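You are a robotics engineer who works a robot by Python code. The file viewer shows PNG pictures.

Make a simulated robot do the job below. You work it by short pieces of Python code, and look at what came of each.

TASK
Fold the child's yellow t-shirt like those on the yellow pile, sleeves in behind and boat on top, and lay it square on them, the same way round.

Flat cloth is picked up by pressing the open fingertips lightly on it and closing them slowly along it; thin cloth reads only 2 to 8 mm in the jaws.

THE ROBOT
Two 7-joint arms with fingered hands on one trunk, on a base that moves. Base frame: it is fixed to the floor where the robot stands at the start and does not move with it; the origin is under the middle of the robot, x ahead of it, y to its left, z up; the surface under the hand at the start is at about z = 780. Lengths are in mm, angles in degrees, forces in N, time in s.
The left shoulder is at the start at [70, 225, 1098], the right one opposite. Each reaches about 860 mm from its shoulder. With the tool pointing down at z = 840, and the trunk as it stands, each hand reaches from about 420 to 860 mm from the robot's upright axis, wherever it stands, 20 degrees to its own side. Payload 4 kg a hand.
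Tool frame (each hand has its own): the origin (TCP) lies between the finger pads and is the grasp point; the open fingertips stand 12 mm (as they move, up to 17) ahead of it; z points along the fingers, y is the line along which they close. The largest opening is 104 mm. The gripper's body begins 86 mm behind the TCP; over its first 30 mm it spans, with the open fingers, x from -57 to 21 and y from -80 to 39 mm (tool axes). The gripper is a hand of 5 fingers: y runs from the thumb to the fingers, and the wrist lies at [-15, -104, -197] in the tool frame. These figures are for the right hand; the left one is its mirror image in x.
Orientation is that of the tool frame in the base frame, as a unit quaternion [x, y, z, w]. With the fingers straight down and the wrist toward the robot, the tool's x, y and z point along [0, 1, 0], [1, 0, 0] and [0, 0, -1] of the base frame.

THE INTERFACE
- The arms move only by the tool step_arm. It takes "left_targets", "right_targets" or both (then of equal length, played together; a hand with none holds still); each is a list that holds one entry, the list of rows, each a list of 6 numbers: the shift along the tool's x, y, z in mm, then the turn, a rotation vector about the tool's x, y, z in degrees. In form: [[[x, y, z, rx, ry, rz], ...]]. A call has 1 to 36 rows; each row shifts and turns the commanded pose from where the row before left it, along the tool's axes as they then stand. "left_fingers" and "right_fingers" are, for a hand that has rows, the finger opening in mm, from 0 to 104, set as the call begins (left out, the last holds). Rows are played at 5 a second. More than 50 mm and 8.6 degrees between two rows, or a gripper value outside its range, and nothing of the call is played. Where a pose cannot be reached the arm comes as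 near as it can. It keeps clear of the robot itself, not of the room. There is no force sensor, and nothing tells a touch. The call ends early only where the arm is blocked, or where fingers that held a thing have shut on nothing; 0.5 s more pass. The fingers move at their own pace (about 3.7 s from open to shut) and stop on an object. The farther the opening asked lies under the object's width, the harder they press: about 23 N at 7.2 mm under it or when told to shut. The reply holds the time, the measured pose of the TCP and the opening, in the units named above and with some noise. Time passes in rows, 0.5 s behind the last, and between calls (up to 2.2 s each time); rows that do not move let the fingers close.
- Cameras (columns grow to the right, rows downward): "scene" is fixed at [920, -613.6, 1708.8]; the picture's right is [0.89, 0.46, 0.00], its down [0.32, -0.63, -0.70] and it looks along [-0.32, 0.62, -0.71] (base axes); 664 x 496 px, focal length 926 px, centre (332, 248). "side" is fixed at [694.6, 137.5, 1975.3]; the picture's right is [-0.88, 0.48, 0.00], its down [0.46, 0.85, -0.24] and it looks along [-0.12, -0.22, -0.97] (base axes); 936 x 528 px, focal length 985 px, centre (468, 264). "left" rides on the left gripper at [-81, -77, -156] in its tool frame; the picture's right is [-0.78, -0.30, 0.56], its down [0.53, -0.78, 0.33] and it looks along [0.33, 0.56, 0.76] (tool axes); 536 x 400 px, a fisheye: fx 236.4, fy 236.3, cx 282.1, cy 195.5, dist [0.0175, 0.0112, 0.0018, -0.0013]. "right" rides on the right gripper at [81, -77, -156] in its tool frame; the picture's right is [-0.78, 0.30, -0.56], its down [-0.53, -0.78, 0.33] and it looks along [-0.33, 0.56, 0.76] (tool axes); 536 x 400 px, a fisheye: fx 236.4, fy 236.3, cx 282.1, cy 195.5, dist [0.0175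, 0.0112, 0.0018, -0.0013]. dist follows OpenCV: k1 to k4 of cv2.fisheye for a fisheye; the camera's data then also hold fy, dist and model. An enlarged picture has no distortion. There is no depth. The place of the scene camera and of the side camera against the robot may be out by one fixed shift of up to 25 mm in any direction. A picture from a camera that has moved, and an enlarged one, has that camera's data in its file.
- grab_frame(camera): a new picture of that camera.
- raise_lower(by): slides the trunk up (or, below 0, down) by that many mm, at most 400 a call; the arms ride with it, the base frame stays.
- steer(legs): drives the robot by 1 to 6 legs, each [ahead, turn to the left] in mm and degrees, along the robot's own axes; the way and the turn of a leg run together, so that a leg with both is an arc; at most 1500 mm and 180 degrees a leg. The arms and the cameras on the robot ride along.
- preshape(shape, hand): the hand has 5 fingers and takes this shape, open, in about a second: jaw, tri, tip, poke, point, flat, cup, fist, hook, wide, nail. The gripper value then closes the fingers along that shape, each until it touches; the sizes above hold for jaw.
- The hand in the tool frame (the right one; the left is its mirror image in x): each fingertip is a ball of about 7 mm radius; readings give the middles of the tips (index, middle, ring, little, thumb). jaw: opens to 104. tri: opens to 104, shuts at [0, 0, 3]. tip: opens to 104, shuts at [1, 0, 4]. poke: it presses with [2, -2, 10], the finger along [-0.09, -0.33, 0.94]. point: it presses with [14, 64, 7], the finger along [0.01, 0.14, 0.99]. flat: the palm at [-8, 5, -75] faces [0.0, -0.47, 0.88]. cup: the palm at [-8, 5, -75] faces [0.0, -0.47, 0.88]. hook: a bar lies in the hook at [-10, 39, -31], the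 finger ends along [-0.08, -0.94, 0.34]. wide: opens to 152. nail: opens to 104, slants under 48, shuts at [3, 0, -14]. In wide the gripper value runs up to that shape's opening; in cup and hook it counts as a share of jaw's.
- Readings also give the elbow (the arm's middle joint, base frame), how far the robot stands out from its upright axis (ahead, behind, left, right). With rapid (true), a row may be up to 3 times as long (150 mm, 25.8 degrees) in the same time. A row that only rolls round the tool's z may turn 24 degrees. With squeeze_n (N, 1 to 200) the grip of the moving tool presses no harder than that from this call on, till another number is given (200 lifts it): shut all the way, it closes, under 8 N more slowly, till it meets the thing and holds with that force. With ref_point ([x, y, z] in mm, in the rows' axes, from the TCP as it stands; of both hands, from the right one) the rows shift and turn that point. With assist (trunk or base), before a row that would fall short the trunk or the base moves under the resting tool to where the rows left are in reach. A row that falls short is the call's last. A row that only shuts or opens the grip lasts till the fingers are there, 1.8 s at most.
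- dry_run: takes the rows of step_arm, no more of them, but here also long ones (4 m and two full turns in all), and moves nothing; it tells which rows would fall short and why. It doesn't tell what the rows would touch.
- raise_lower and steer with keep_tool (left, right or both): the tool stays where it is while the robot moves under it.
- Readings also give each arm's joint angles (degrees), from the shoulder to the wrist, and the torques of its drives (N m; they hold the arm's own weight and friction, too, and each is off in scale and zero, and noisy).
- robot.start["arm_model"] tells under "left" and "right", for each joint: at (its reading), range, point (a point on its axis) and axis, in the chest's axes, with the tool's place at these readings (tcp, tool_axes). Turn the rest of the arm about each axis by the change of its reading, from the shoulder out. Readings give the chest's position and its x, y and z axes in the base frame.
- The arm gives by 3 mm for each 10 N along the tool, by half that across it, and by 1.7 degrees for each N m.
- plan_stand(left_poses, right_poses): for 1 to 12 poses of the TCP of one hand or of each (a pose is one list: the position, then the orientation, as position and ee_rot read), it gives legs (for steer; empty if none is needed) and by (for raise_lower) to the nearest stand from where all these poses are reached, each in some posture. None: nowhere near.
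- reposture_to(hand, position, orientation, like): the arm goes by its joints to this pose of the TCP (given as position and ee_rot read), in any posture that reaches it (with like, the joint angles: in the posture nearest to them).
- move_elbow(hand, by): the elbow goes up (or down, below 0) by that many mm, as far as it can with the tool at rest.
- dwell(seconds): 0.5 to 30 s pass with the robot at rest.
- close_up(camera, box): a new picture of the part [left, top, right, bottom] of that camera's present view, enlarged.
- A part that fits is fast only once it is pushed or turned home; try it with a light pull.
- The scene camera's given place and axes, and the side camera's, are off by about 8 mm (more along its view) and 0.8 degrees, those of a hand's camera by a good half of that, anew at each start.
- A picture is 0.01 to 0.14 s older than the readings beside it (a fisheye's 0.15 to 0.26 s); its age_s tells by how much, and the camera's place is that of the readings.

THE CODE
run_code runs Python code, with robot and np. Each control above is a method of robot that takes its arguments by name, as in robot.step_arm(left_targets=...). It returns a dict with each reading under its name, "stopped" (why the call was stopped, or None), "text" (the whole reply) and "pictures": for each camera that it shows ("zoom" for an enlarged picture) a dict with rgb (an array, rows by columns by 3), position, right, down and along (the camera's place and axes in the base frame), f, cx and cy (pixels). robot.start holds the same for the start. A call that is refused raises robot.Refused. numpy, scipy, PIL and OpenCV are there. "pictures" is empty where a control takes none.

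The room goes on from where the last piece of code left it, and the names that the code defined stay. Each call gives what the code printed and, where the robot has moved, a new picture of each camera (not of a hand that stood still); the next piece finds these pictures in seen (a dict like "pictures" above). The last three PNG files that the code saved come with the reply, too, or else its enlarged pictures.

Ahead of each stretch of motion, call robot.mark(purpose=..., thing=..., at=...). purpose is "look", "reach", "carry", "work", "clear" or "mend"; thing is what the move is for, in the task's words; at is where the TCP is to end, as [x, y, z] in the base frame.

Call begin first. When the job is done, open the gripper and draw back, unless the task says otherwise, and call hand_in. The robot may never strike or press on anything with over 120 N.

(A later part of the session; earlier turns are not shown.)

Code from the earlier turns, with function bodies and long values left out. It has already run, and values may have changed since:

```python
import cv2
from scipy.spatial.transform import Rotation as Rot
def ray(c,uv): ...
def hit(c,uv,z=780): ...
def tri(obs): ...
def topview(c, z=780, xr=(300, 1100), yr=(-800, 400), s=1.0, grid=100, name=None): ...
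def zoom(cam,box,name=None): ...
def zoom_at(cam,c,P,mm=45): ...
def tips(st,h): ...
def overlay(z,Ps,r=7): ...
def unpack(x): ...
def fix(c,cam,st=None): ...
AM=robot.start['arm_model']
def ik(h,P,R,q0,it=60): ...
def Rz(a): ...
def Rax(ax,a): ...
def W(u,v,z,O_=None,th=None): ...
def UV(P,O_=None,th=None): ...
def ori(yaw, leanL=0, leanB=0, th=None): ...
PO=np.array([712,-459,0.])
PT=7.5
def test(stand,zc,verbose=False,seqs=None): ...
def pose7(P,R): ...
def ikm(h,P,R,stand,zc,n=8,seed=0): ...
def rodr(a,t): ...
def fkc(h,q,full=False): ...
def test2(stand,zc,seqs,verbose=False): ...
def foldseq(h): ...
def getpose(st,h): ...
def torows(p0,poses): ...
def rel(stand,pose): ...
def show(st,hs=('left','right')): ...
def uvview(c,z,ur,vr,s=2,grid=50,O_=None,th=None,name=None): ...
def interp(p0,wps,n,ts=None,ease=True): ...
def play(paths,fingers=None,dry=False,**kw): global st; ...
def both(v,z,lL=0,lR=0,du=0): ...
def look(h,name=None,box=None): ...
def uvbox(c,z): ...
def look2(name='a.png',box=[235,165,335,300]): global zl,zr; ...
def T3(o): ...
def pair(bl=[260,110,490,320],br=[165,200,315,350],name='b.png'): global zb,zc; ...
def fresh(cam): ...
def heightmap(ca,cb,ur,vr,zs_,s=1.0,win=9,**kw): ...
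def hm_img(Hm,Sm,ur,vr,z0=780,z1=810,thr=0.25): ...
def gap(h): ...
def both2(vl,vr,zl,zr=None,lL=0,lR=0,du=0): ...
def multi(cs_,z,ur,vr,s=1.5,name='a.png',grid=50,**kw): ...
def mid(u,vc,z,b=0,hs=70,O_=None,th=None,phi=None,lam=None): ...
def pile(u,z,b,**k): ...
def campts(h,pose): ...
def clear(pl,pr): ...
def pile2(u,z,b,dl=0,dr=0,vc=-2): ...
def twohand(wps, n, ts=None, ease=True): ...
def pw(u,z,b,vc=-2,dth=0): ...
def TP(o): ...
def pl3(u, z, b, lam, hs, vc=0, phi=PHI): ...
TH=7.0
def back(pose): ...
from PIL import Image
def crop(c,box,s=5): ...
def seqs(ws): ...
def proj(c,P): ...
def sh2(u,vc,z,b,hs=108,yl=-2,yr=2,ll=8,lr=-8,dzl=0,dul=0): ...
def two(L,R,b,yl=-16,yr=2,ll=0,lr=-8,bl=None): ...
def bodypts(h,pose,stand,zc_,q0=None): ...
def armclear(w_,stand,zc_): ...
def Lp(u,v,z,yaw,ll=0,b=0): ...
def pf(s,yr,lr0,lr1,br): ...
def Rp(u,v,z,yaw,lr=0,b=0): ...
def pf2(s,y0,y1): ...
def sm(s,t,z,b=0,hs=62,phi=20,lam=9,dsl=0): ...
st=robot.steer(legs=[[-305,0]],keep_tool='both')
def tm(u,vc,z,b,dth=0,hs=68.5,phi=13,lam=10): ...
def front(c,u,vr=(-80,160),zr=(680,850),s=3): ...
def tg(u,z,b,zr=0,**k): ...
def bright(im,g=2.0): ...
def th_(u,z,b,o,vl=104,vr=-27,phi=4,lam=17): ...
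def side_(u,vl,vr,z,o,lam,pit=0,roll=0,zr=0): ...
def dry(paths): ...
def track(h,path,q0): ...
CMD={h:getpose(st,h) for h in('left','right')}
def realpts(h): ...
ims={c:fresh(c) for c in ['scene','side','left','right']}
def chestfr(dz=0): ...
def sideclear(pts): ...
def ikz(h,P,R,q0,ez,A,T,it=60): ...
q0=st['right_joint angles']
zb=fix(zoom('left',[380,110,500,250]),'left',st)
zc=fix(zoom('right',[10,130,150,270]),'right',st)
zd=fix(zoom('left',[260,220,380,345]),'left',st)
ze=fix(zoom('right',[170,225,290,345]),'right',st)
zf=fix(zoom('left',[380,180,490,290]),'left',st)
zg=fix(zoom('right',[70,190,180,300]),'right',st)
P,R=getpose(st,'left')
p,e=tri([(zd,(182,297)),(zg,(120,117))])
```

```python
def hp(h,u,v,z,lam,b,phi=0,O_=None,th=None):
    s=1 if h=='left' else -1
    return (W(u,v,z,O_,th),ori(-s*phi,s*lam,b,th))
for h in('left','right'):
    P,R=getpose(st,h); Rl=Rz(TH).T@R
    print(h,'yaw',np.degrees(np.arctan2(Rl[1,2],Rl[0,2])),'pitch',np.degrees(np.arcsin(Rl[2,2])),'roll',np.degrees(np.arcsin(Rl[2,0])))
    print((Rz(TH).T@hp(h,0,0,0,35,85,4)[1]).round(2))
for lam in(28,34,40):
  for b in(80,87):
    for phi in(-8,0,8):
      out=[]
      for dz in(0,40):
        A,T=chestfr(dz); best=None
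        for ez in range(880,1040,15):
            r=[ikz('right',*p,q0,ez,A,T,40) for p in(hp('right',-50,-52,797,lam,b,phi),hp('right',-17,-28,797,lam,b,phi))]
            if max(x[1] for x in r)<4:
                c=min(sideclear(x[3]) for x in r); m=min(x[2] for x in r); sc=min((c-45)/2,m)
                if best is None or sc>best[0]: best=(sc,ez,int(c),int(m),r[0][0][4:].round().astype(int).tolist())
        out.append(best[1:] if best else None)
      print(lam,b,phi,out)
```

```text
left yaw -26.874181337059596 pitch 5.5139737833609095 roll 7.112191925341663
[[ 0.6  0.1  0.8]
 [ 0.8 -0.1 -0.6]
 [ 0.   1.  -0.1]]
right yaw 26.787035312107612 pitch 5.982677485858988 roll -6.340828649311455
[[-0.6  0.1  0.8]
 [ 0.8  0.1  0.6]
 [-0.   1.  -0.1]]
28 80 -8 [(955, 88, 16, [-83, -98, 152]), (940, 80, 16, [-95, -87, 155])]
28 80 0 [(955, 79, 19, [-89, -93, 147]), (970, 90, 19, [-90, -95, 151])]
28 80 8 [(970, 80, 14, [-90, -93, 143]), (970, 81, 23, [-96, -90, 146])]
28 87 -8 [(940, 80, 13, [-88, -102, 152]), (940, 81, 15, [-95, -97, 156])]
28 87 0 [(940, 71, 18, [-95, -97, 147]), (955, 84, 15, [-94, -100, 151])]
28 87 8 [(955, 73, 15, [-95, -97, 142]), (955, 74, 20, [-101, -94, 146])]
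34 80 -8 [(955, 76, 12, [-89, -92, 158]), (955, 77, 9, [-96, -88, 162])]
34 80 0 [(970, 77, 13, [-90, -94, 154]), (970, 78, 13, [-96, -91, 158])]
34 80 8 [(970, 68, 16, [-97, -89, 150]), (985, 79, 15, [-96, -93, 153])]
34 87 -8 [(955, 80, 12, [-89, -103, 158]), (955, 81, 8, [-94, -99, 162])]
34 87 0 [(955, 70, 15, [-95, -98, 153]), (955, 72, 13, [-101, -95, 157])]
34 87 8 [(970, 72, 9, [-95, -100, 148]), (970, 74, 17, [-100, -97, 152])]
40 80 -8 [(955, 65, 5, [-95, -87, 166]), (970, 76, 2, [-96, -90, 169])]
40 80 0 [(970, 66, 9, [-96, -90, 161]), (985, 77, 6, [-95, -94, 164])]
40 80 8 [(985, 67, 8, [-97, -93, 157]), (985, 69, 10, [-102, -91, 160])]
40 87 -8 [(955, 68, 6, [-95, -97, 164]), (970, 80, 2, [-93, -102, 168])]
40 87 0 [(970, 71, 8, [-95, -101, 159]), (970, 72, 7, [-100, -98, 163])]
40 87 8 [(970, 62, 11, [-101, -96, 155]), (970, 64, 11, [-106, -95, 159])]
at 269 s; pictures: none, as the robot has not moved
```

```python
def pw(u,z,b,lamL=38,lamR=32,hs=64,vc=-2,phi=2):
    return {'left':hp('left',u,vc+hs,z,lamL,b,phi,PO,PT),'right':hp('right',u,vc-hs,z,lamR,b,phi,PO,PT)}
for S in[(303,-48,-22.7),(303,-48,-35),(303,-48,-10),(270,-80,-22.7),(330,-60,-25)]:
  for zc_ in(1096,1200,1300):
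    ws=[pw(0,1015,20),pw(60,975,10),pw(120,915,0),pw(161,860,10),pw(161,860,-5),pw(161,860,-20),pw(161,860,-35)]
    print(S,zc_,test2(S,zc_,seqs(ws)),armclear(ws[0],S,zc_),armclear(ws[4],S,zc_))
print(st['text'])
```

```text
(303, -48, -22.7) 1096 {'left': [6, 17, 30, 30, 32, 33, 33], 'right': [48, 44, 39, 40, 18, -34, -76]} (104, 6, 48, 285) (104, 32, 18, 387)
(303, -48, -22.7) 1200 {'left': [13, 24, 29, 28, 29, 31, 30], 'right': [46, 51, 43, 18, -20, -51, -91]} (104, 13, 46, 271) (104, 29, -20, 354)
(303, -48, -22.7) 1300 {'left': [18, 24, 26, 22, 25, 26, 25], 'right': [46, 55, 21, -40, -55, -82, -120]} (104, 18, 46, 245) (104, 25, -55, 315)
(303, -48, -35) 1096 {'left': [-11, 9, 23, 32, 34, 38, 41], 'right': [44, 40, 15, -20, -48, -85, -129]} (104, -11, 44, 285) (104, 34, -48, 406)
(303, -48, -35) 1200 {'left': [8, 17, 33, 42, 44, 47, 48], 'right': [50, 46, -12, -48, -68, -101, -143]} (104, 8, 50, 276) (104, 44, -68, 385)
(303, -48, -35) 1300 {'left': [21, 30, 40, 36, 39, 42, 43], 'right': [53, 42, -43, -83, -103, -132, -171]} (104, 21, 53, 255) (104, 39, -103, 347)
(303, -48, -10) 1096 {'left': [5, 11, 15, 15, 16, 15, 14], 'right': [19, 46, 43, 53, 41, 29, -28]} (104, 5, 19, 275) (104, 16, 41, 353)
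(303, -48, -10) 1200 {'left': [5, 11, 14, 13, 14, 13, 10], 'right': [6, 42, 51, 47, 37, -3, -44]} (104, 5, 6, 258) (104, 14, 37, 320)
(303, -48, -10) 1300 {'left': [8, 12, 12, 7, 8, 6, -85], 'right': [19, 43, 48, 14, -38, -36, -74]} (104, 8, 19, 226) (104, 8, -38, 279)
(270, -80, -22.7) 1096 {'left': [8, 19, 32, 35, 37, 37, 37], 'right': [52, 46, 41, 34, -8, -48, -92]} (104, 8, 52, 289) (104, 37, -8, 403)
(270, -80, -22.7) 1200 {'left': [15, 27, 34, 32, 34, 35, 34], 'right': [52, 53, 38, -5, -31, -65, -107]} (104, 15, 52, 283) (104, 34, -31, 371)
(270, -80, -22.7) 1300 {'left': [25, 30, 31, 27, 29, 30, 28], 'right': [50, 58, 5, -47, -68, -96, -136]} (104, 25, 50, 261) (104, 29, -68, 332)
(330, -60, -25) 1096 {'left': [2, 11, 24, 33, 34, 38, 39], 'right': [48, 45, 41, 50, 37, -10, -54]} (104, 2, 48, 258) (104, 34, 37, 384)
(330, -60, -25) 1200 {'left': [8, 18, 32, 32, 34, 36, 37], 'right': [46, 53, 47, 37, 19, -29, -69]} (104, 8, 46, 247) (104, 34, 19, 353)
(330, -60, -25) 1300 {'left': [19, 26, 30, 27, 30, 32, 32], 'right': [46, 56, 38, -20, -32, -62, -99]} (104, 19, 46, 223) (104, 30, -32, 316)
t: 268.6
left_position: [404.4, 55.3, 813.3]
left_ee_rot: [0.573, 0.351, 0.462, 0.578]
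left_width: 92.8
left_shape: jaw
left_fingertips: [[-6.2, 52.4, 4.0], [10.3, 53.2, 4.8], [27.2, 54.7, 1.2], [42.1, 49.5, -14.5], [0.6, -54.1, 3.5]]
left_joint angles: [31.7, 34.2, -91.3, 91.3, -115.5, -79.3, 135.6]
left_joint torques: [13.06, 2.3, 4.05, 3.26, -0.57, -0.41, -0.02]
left_elbow: [118.0, 380.0, 854.0]
right_position: [421.2, -100.8, 826.4]
right_ee_rot: [0.282, 0.607, 0.635, 0.386]
right_width: 93.2
right_shape: jaw
right_fingertips: [[5.8, 52.7, 4.1], [-10.5, 52.4, 4.0], [-28.1, 54.3, -0.2], [-42.1, 53.6, -16.8], [-0.4, -54.0, 2.8]]
right_joint angles: [23.6, 46.0, -79.5, 95.8, -121.9, -77.8, 146.2]
right_joint torques: [8.47, 4.94, 6.48, 3.06, -0.32, -0.5, 0.27]
right_elbow: [174.0, -462.0, 875.0]
left joints allow a turn about the tool's z of: [100.0, -70.0]
right joints allow a turn about the tool's z of: [50.0, -160.0]
trunk travel left (down, up): [-591.0, 349.0]
robot x, y, heading: [-48.6, -38.9, 7.2]
stands out: [480.0, 270.0, 460.0, 520.0]
chest position: [-52.2, -36.7, 1096.2]
chest axes: [[0.9924, 0.1229, 0.0013], [-0.1229, 0.9924, -0.0015], [-0.0015, 0.0013, 1.0]]
stopped in row 6 (right hand): the arm was blocked; the commanded pose is now the measured one
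at 269 s; pictures: none, as the robot has not moved
```

```python
def thp(h,u,v,z,o,lam,b=82,phi=2):
    P,R=hp(h,u,v,z,lam,b,phi); return (P-R@np.array([0,-(o/2+8),2.8]),R)
robot.mark(purpose='mend',thing="child's yellow t-shirt",at=[float(x) for x in st['right_position']])
st=robot.move_elbow(hand='right',by=70)
show(st); print(st['text'].split('\n')[-1]); print('clr',sideclear(realpts('right')))
```

```text
t 270.1 stopped None base [-48.5, -38.9, 7.2] chest [-50.3, -37.5, 1096.3]
left [405.7, 55.1, 812.8] uv [-56.4 122.9 812.8] w 92.8 q [31.7, 34.3, -91.3, 91.3, -115.5, -79.3, 135.6] elbow [118.0, 380.0, 855.0]
right [423.0, -101.2, 825.7] uv [-58.3 -34.3 825.7] w 93.0 q [56.2, 40.5, -125.9, 95.8, -99.7, -101.8, 137.2] elbow [281.0, -427.0, 941.0]
chest axes: [[0.9923, 0.1237, -0.0004], [-0.1237, 0.9923, -0.0004], [0.0004, 0.0004, 1.0]]
clr 83.87002406799093
at 270 s; pictures: scene, side
```

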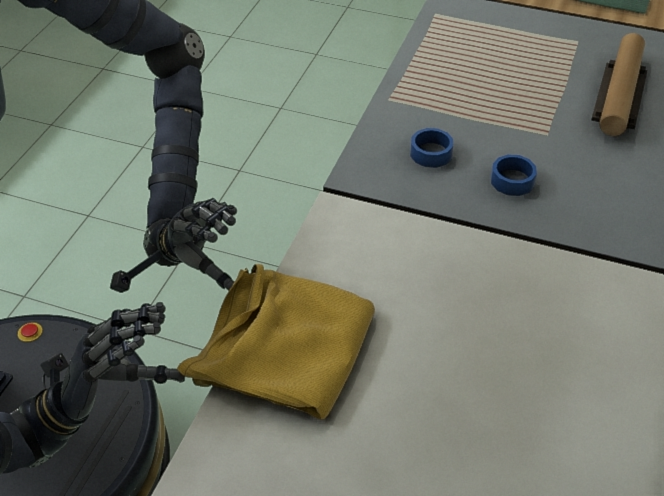

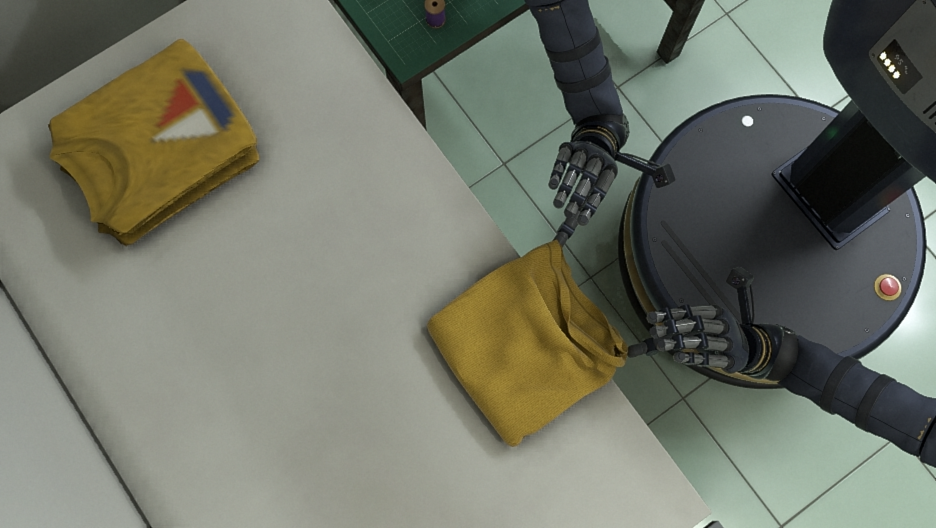

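```python
CMD={h:getpose(st,h) for h in('left','right')}
LL,LR=40,32
pl_=interp(CMD['left'],[thp('left',-46,138,748,92,33,88),thp('left',-32,137,735,92,LL,82)],5)
pr_=interp(CMD['right'],[thp('right',-54,-46,757,92,29,89,4),thp('right',-42,-50,741,92,LR,82)],5)
paths={'left':pl_,'right':pr_}
print(dry(paths))
A,T=chestfr()
for ez in(900,920,940,960):
    q,e,mg,pts=ikz('right',*pr_[-1],st['right_joint angles'],ez,A,T); print(ez,q.round(),round(e),round(mg),round(sideclear(pts)))
robot.mark(purpose='reach',thing="child's yellow t-shirt",at=[float(x) for x in hp('left',-14,102,800,LL,82)[0]])
st=play(paths,92)
print('clr',sideclear(realpts('right')),st['right_joint angles'],st['left_joint angles'])
for h in('left','right'): print(h,np.array([UV(t) for t in tips(st,h)]).round())
```

```text
every row is in reach
900 [  29.   51.  -85.   97. -112.  -70.  156.] 0 16 44
920 [  39.   50. -100.   97. -105.  -77.  154.] 0 18 53
940 [  50.   48. -115.   97.  -99.  -85.  152.] 0 20 63
960 [  60.   44. -129.   97.  -92.  -93.  152.] 0 18 75
t 272.2 stopped None chest [-50.6, -38.0, 1096.0]
left uvz [-28.8 136.5 788.9] err [-1.  -0.8 -0. ] rot [-0.   0.2  0. ] w 92.8 elbow [127.0, 408.0, 884.0] 
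   tips z [833.8 833.6 834.6 830.3 727.8] tq [13.24, 2.74, 4.71, 2.76, -0.46, -0.59, -0.06]
right uvz [-38.5 -50.6 795.4] err [-0.6 -0.7  0.5] rot [-0. -0.  0.] w 93.0 elbow [260.0, -457.0, 949.0] 
   tips z [840.4 839.5 841.2 841.9 734.5] tq [9.16, 3.8, 6.02, 2.27, -0.48, -0.62, 0.21]
["left joints allow a turn about the tool's z of: [180.0, -220.0]", "right joints allow a turn about the tool's z of: [40.0, -180.0]"]
clr 67.87691787528153 [54.2, 46.9, -120.6, 97.4, -96.1, -87.9, 151.7] [37.6, 39.7, -94.3, 91.4, -110.3, -69.2, 156.8]
left [[-24. 128. 841.]
 [-12. 140. 841.]
 [ -4. 155. 842.]
 [ -7. 177. 837.]
 [-32. 136. 735.]]
right [[-32. -42. 847.]
 [-23. -56. 847.]
 [-17. -73. 848.]
 [-24. -94. 849.]
 [-42. -51. 741.]]
at 272 s; pictures: scene, right, left, side
```

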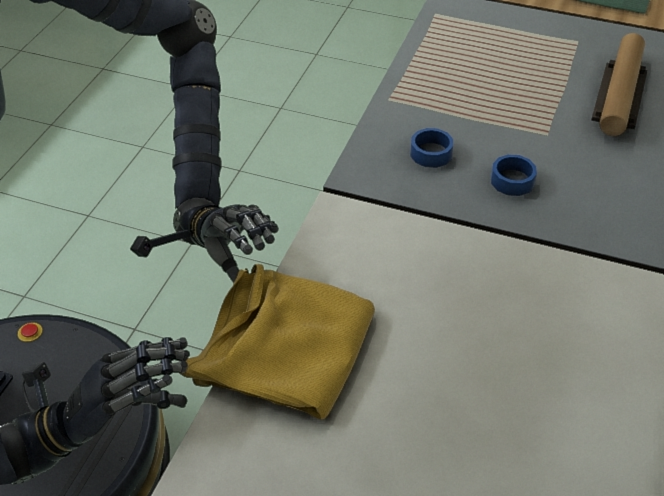

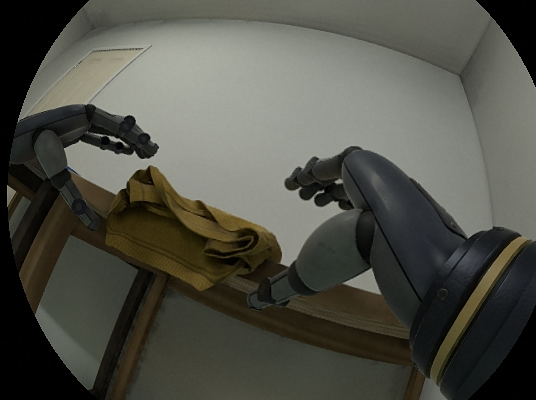

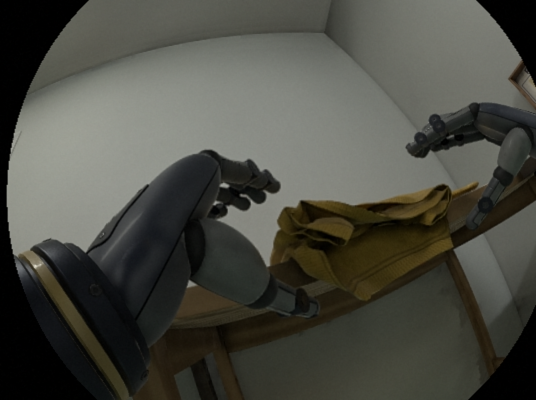

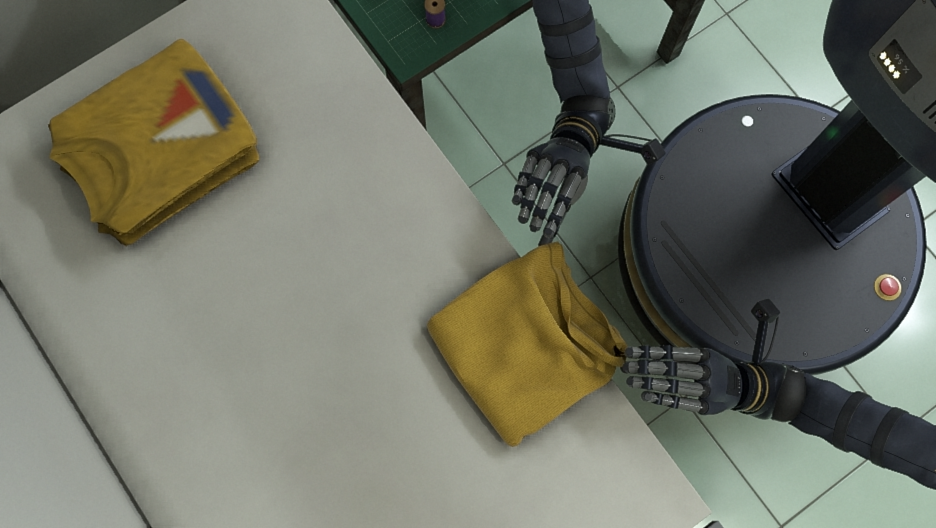

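```python
pair([255,190,395,330],[170,195,310,335],'b.png')
def ovl(c,pts,r=8,col=(255,0,0),im=None):
    im=bright(c['rgb']).copy() if im is None else im
    for p in pts:
        P=W(*p); uv=proj(c,P); d=np.linalg.norm(P-c['position']); cv2.circle(im,(int(uv[0]),int(uv[1])),max(1,int(c['f']*r/d)),col,1)
    return im
pL=[(-32,136,735),(-19,120,737),(-16,102,738),(-16,102,760),(-13,102,788)]; pR=[(-42,-51,741),(-24,-38,741),(-16,-27,742),(-16,-27,760),(-13,-27,788)]
a=ovl(zb,pL); a=ovl(zb,[(-1.5,v,z) for v in range(60,160,10) for z in(780.5,758)],1,(0,255,255),a)
b=ovl(zc,pR); b=ovl(zc,[(-1.5,v,z) for v in range(-80,20,10) for z in(780.5,758)],1,(0,255,255),b)
Image.fromarray(np.hstack([a,b])).save('b.png')
zf=fix(zoom('left',[390,160,500,270]),'left',st); zg=fix(zoom('right',[70,160,190,280]),'right',st)
Image.fromarray(np.hstack([ovl(zf,pR),ovl(zg,pL)])).save('c.png')
```

```text
at 272 s; pictures: b.png, c.png
```

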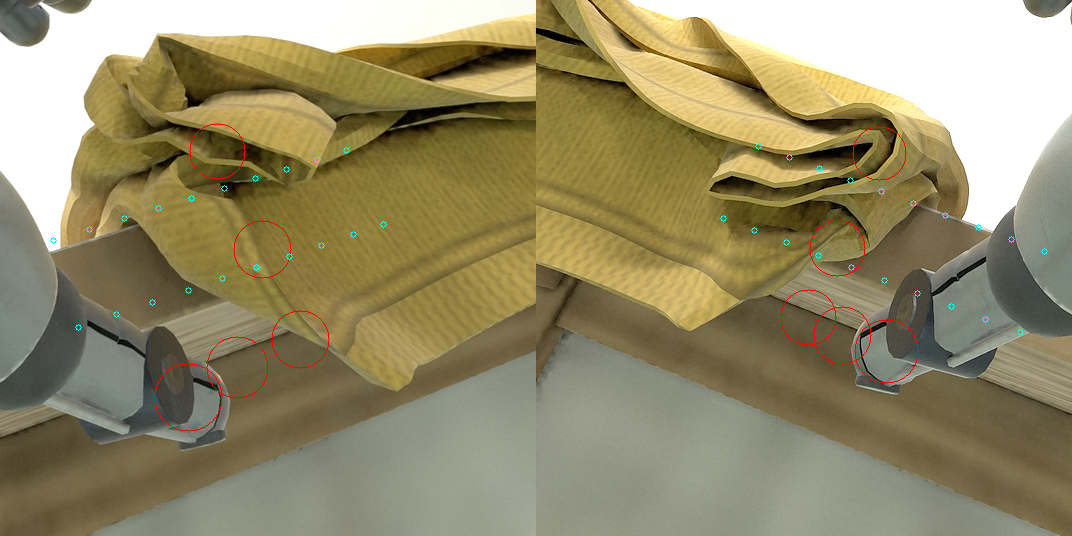

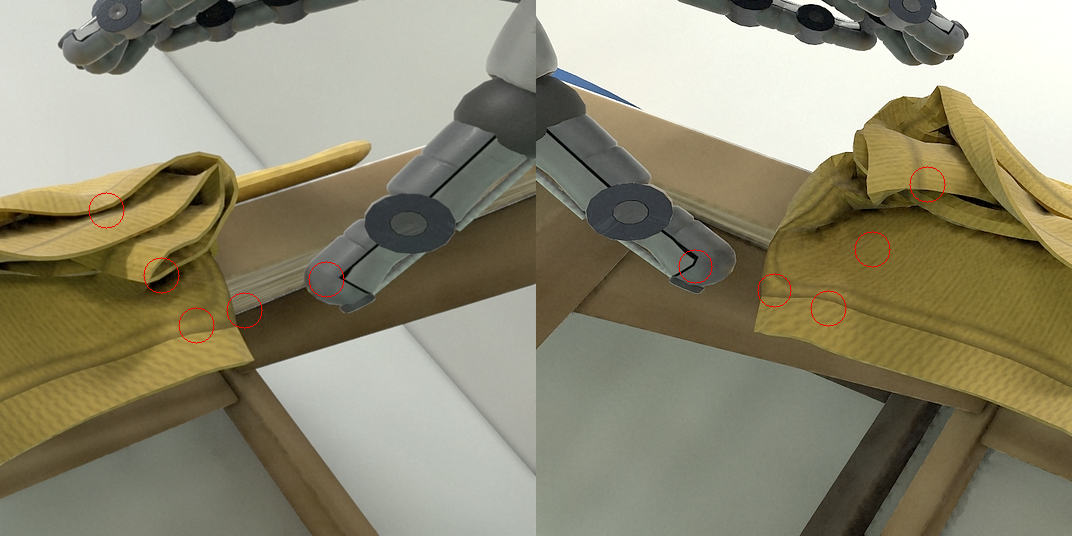

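```python
GL=hp('left',-13.5,101,800,LL,82,2); GR=hp('right',-13.5,-26,800,LR,82,2)
print(UV(GL[0]+GL[1]@[0,-54,2.8]),UV(GR[0]+GR[1]@[0,-54,2.8]))
pl_=interp(CMD['left'],[thp('left',-20,120,735,92,LL),thp('left',-17,102,736,92,LL),GL],6)
pr_=interp(CMD['right'],[thp('right',-26,-39,739,92,LR),thp('right',-17.5,-27,740,92,LR),GR],6)
paths={'left':pl_,'right':pr_}
print(dry(paths))
st=play(paths,92)
print('clr',sideclear(realpts('right')),st['right_joint angles'],st['left_joint angles'])
for h in('left','right'): print(h,np.array([UV(t) for t in tips(st,h)]).round())
pair([255,170,415,330],[150,175,310,335],'b.png'); Image.fromarray(bright(np.hstack([zb['rgb'],zc['rgb']]),1.7)).save('b.png')
```

```text
[-17.7 100.6 746.1] [-17.7 -26.1 746.1]
every row is in reach
t 274.0 stopped None chest [-50.5, -38.0, 1096.0]
left uvz [-14.3 100.1 800.8] err [-0.8 -0.9  0.8] rot [-0.   0.2  0. ] w 92.8 elbow [143.0, 388.0, 876.0] 
   tips z [845.7 845.5 846.5 842.2 739.7] tq [15.02, 2.41, 4.73, 2.74, -0.65, -0.64, 0.0]
right uvz [-14.  -26.  800.2] err [-0.5  0.   0.2] rot [-0.1  0.  -0.1] w 93.0 elbow [273.0, -439.0, 943.0] 
   tips z [845.2 844.3 846.  846.7 739.3] tq [10.18, 3.03, 6.39, 1.85, -0.55, -0.68, 0.29]
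["left joints allow a turn about the tool's z of: [190.0, -210.0]", "right joints allow a turn about the tool's z of: [220.0, -190.0]"]
clr 83.46861555719349 [54.9, 43.2, -118.1, 95.2, -93.5, -85.0, 151.2] [38.6, 35.1, -92.5, 90.7, -107.9, -65.7, 153.7]
left [[ -9.  91. 853.]
 [  2. 103. 853.]
 [ 10. 119. 853.]
 [  7. 140. 849.]
 [-18. 100. 747.]]
right [[ -7. -17. 852.]
 [  1. -31. 851.]
 [  7. -48. 853.]
 [  1. -69. 854.]
 [-18. -26. 746.]]
at 274 s; pictures: scene, right, left, side, b.png
```

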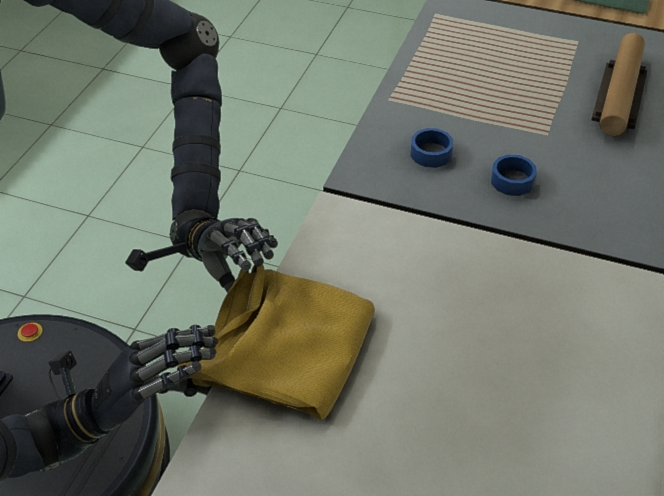

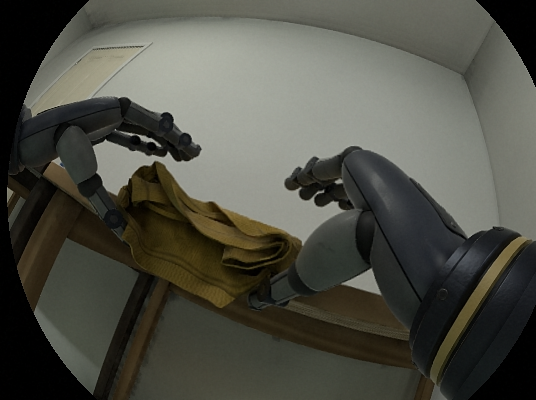

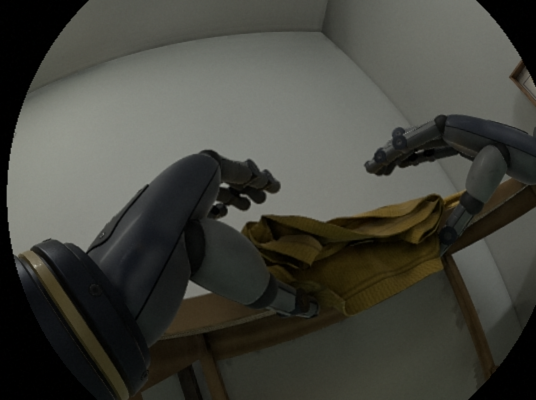

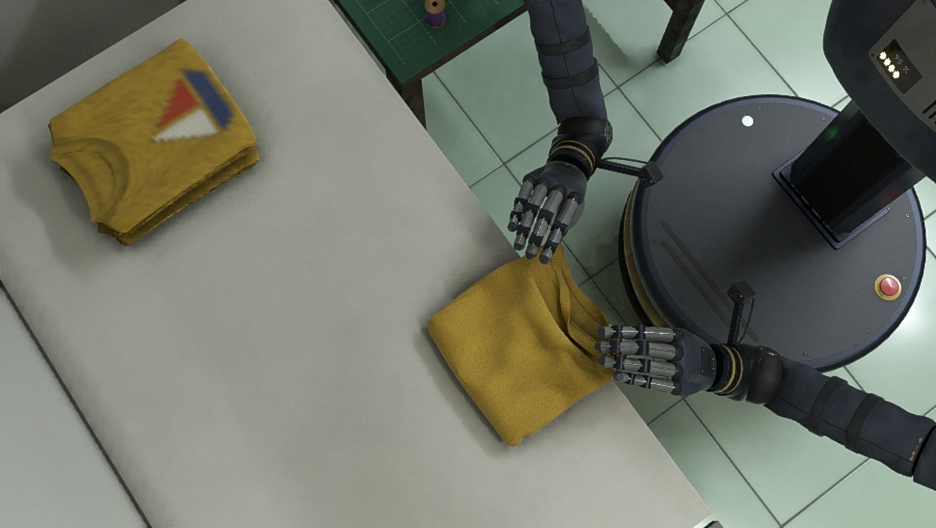

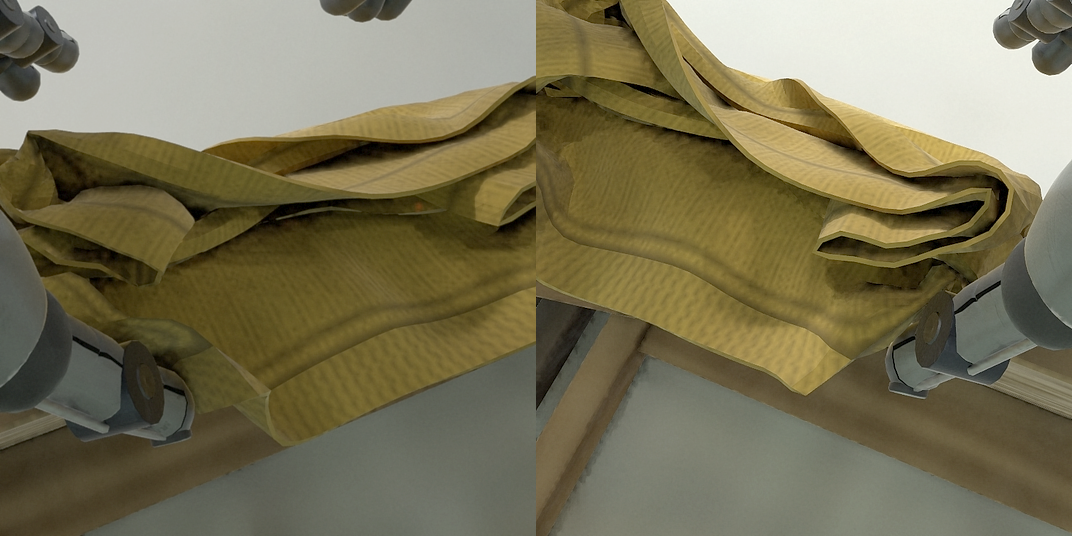

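```python
zf=fix(zoom('left',[400,180,490,280]),'left',st); zg=fix(zoom('right',[90,175,190,275]),'right',st)
Image.fromarray(bright(np.hstack([zf['rgb'],zg['rgb']]),1.8)).save('c.png')
zd=fix(zoom('left',[280,255,360,335]),'left',st); ze=fix(zoom('right',[205,250,285,330]),'right',st)
Image.fromarray(bright(np.hstack([zd['rgb'],ze['rgb']]),1.8)).save('b.png')
zs=fix(zoom('scene',[190,240,300,330]),'scene'); Image.fromarray(bright(zs['rgb'],1.6)).save('a.png')
```

```text
at 274 s; pictures: c.png, b.png, a.png
```

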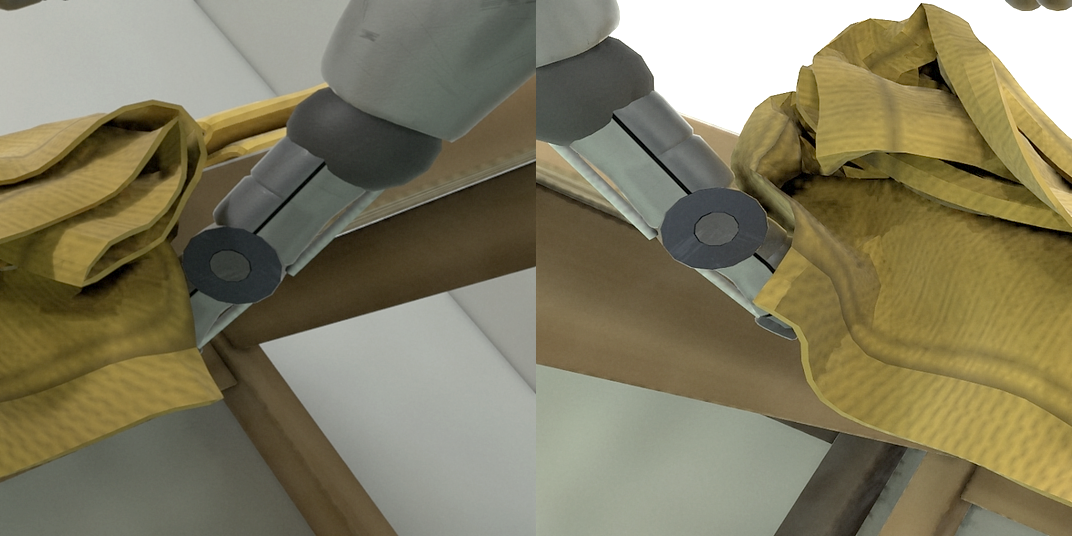

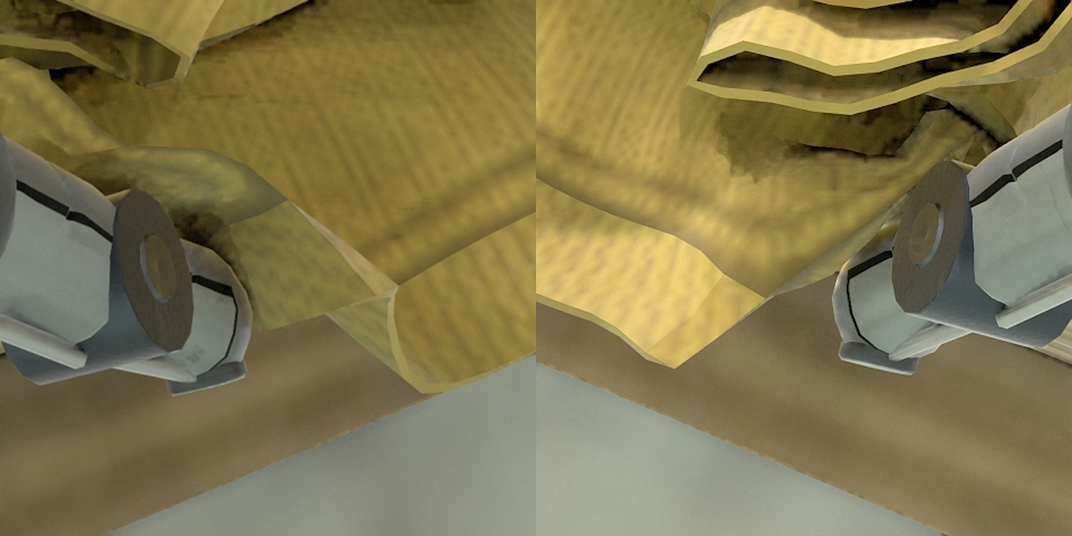

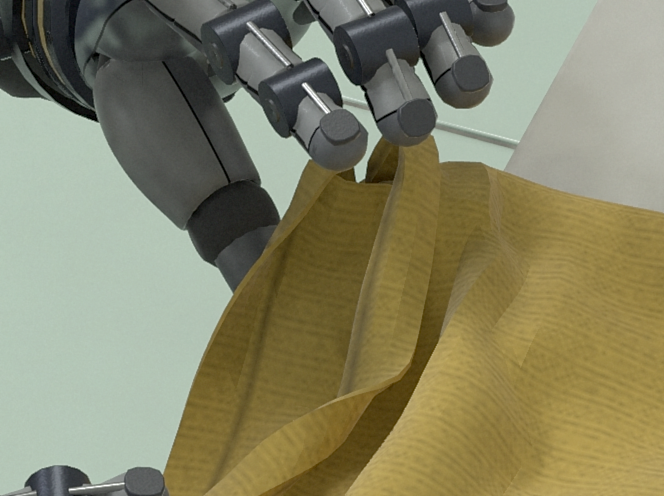

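```python
paths={h:[CMD[h]]*1 for h in('left','right')}
st=play(paths,42)
for h in('left','right'): print(h,np.array([UV(t) for t in tips(st,h)]).round(),st[h+'_fingertips'])
pair([255,190,385,320],[175,190,305,320],'b.png'); Image.fromarray(bright(np.hstack([zb['rgb'],zc['rgb']]),1.7)).save('b.png')
zf=fix(zoom('left',[380,160,490,280]),'left',st); zg=fix(zoom('right',[90,145,210,275]),'right',st)
Image.fromarray(bright(np.hstack([zf['rgb'],zg['rgb']]),1.8)).save('c.png')
```

```text
t 275.7 stopped None chest [-50.5, -37.9, 1096.0]
left uvz [-14.4 100.3 800.7] err [-0.9 -0.7  0.7] rot [-0.   0.2  0. ] w 27.9 elbow [143.0, 388.0, 876.0] 
   tips z [810.6 812.4 810.2 811.9 777.9] tq [14.85, 1.86, 4.68, 2.82, -0.6, -0.62, -0.02]
right uvz [-14.1 -25.9 800.1] err [-0.6  0.1  0.1] rot [-0. -0.  0.] w 41.8 elbow [273.0, -439.0, 943.0] 
   tips z [821.  818.2 820.3 822.4 764.7] tq [10.84, 3.82, 6.31, 2.3, -0.48, -0.6, 0.23]
["left joints allow a turn about the tool's z of: [190.0, -210.0]", "right joints allow a turn about the tool's z of: [220.0, -190.0]"]
left [[-14.  93. 818.]
 [ -2. 106. 819.]
 [  4. 120. 817.]
 [  6. 140. 819.]
 [-16. 100. 785.]] [[-6.5, 17.0, 2.9], [11.3, 19.8, 3.2], [26.6, 18.0, -0.3], [43.0, 19.4, -12.0], [-0.5, -15.8, 1.0]]
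right [[-11. -17. 828.]
 [ -2. -32. 825.]
 [  5. -48. 827.]
 [  3. -67. 829.]
 [-14. -25. 772.]] [[6.5, 28.3, 3.9], [-11.0, 26.2, 3.8], [-27.7, 28.6, 0.9], [-42.7, 29.9, -11.2], [-0.7, -28.2, 3.6]]
at 276 s; pictures: scene, right, left, side, b.png, c.png
```

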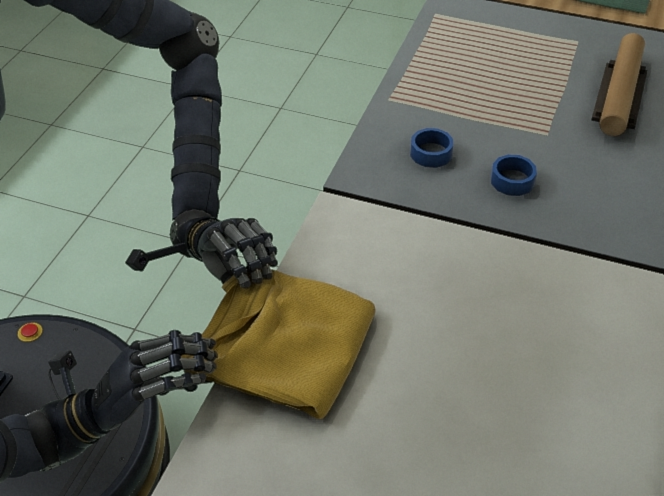

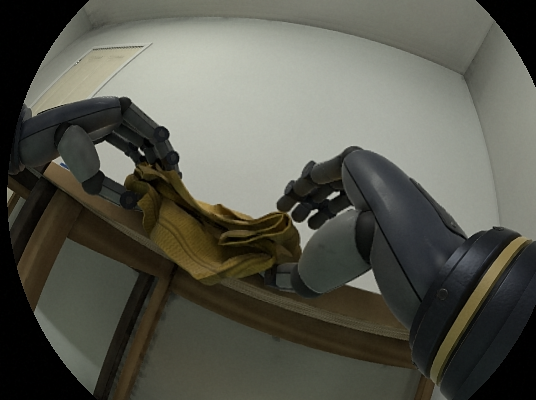

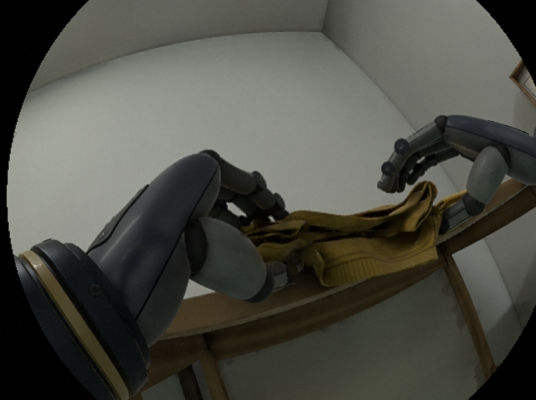

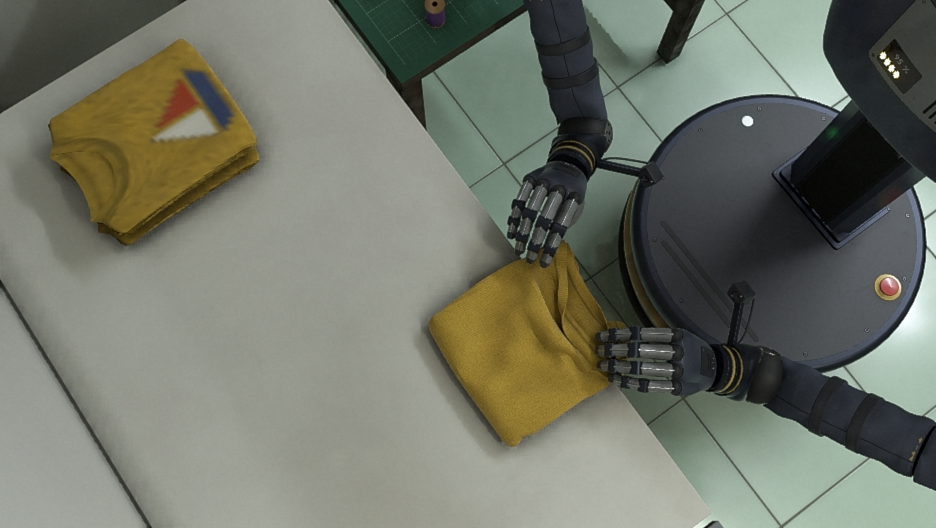

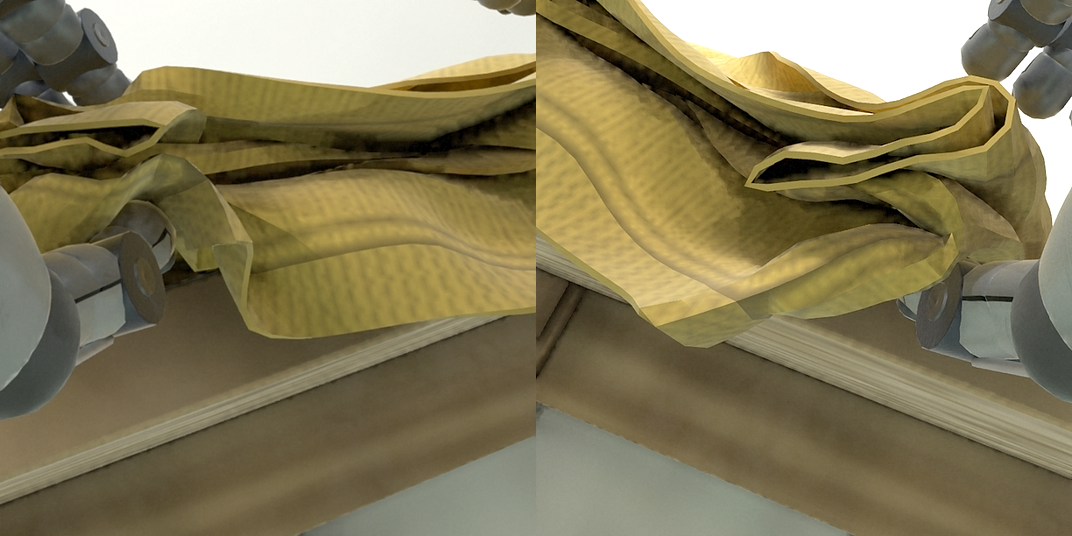

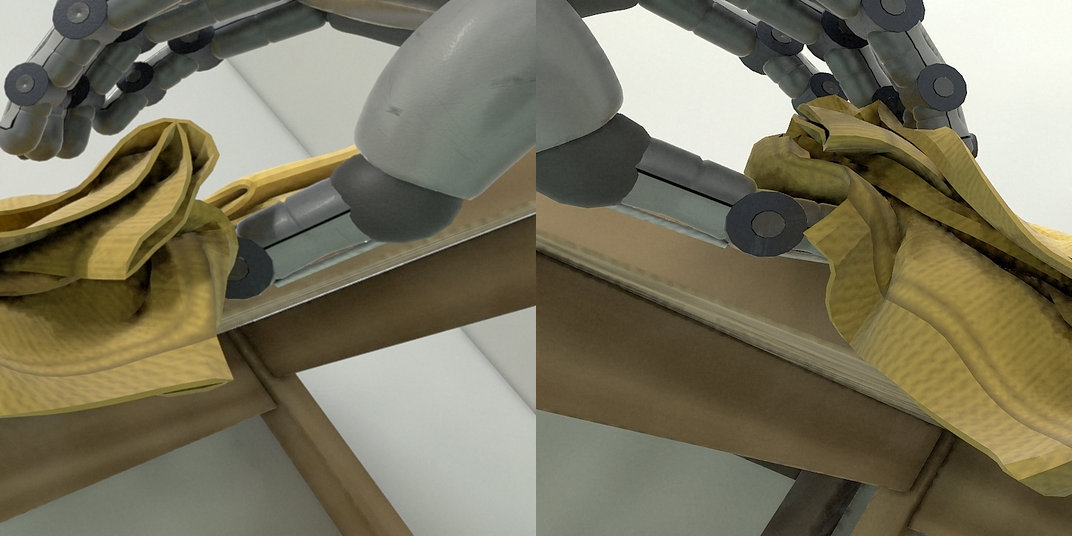

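```python
paths={h:[CMD[h]]*2 for h in('left','right')}
st=play(paths,0)
for h in('left','right'): print(h,np.array([UV(t) for t in tips(st,h)]).round(),gap(h))
pair([255,190,385,320],[175,190,305,320],'b.png'); Image.fromarray(bright(np.hstack([zb['rgb'],zc['rgb']]),1.7)).save('b.png')
zf=fix(zoom('left',[380,160,490,280]),'left',st); zg=fix(zoom('right',[90,145,210,275]),'right',st)
Image.fromarray(bright(np.hstack([zf['rgb'],zg['rgb']]),1.8)).save('c.png')
za=fix(zoom('side',[410,210,680,460]),'side'); zs=fix(zoom('scene',[150,230,400,440]),'scene')
Image.fromarray(np.hstack([za['rgb'][:496,150:800],zs['rgb']])).save('a.png')
```

```text
t 278.8 stopped None chest [-50.6, -37.9, 1096.0]
left uvz [-14.2 100.4 800.6] err [-0.7 -0.6  0.6] rot [-0.   0.2  0.1] w 4.2 elbow [143.0, 388.0, 876.0] 
   tips z [803.5 801.1 796.5 796.6 784.9] tq [14.29, 2.42, 4.61, 2.85, -0.56, -0.56, -0.01]
right uvz [-14.1 -25.8 800. ] err [-0.6  0.2  0. ] rot [-0.  -0.  -0.1] w 0.0 elbow [273.0, -439.0, 943.0] 
   tips z [800.  796.5 791.2 794.3 780. ] tq [10.49, 3.82, 6.61, 2.04, -0.49, -0.66, 0.24]
["left joints allow a turn about the tool's z of: [190.0, -210.0]", "right joints allow a turn about the tool's z of: [220.0, -190.0]"]
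left [[-12.  96. 810.]
 [ -3. 106. 808.]
 [  5. 120. 803.]
 [  5. 141. 804.]
 [-14.  99. 792.]] [18.8 20.4]
right [[-12. -19. 807.]
 [ -1. -35. 804.]
 [  1. -50. 798.]
 [ -0. -69. 801.]
 [-10. -24. 787.]] [20.7 22.2]
at 279 s; pictures: scene, right, left, side, b.png, c.png, a.png
```

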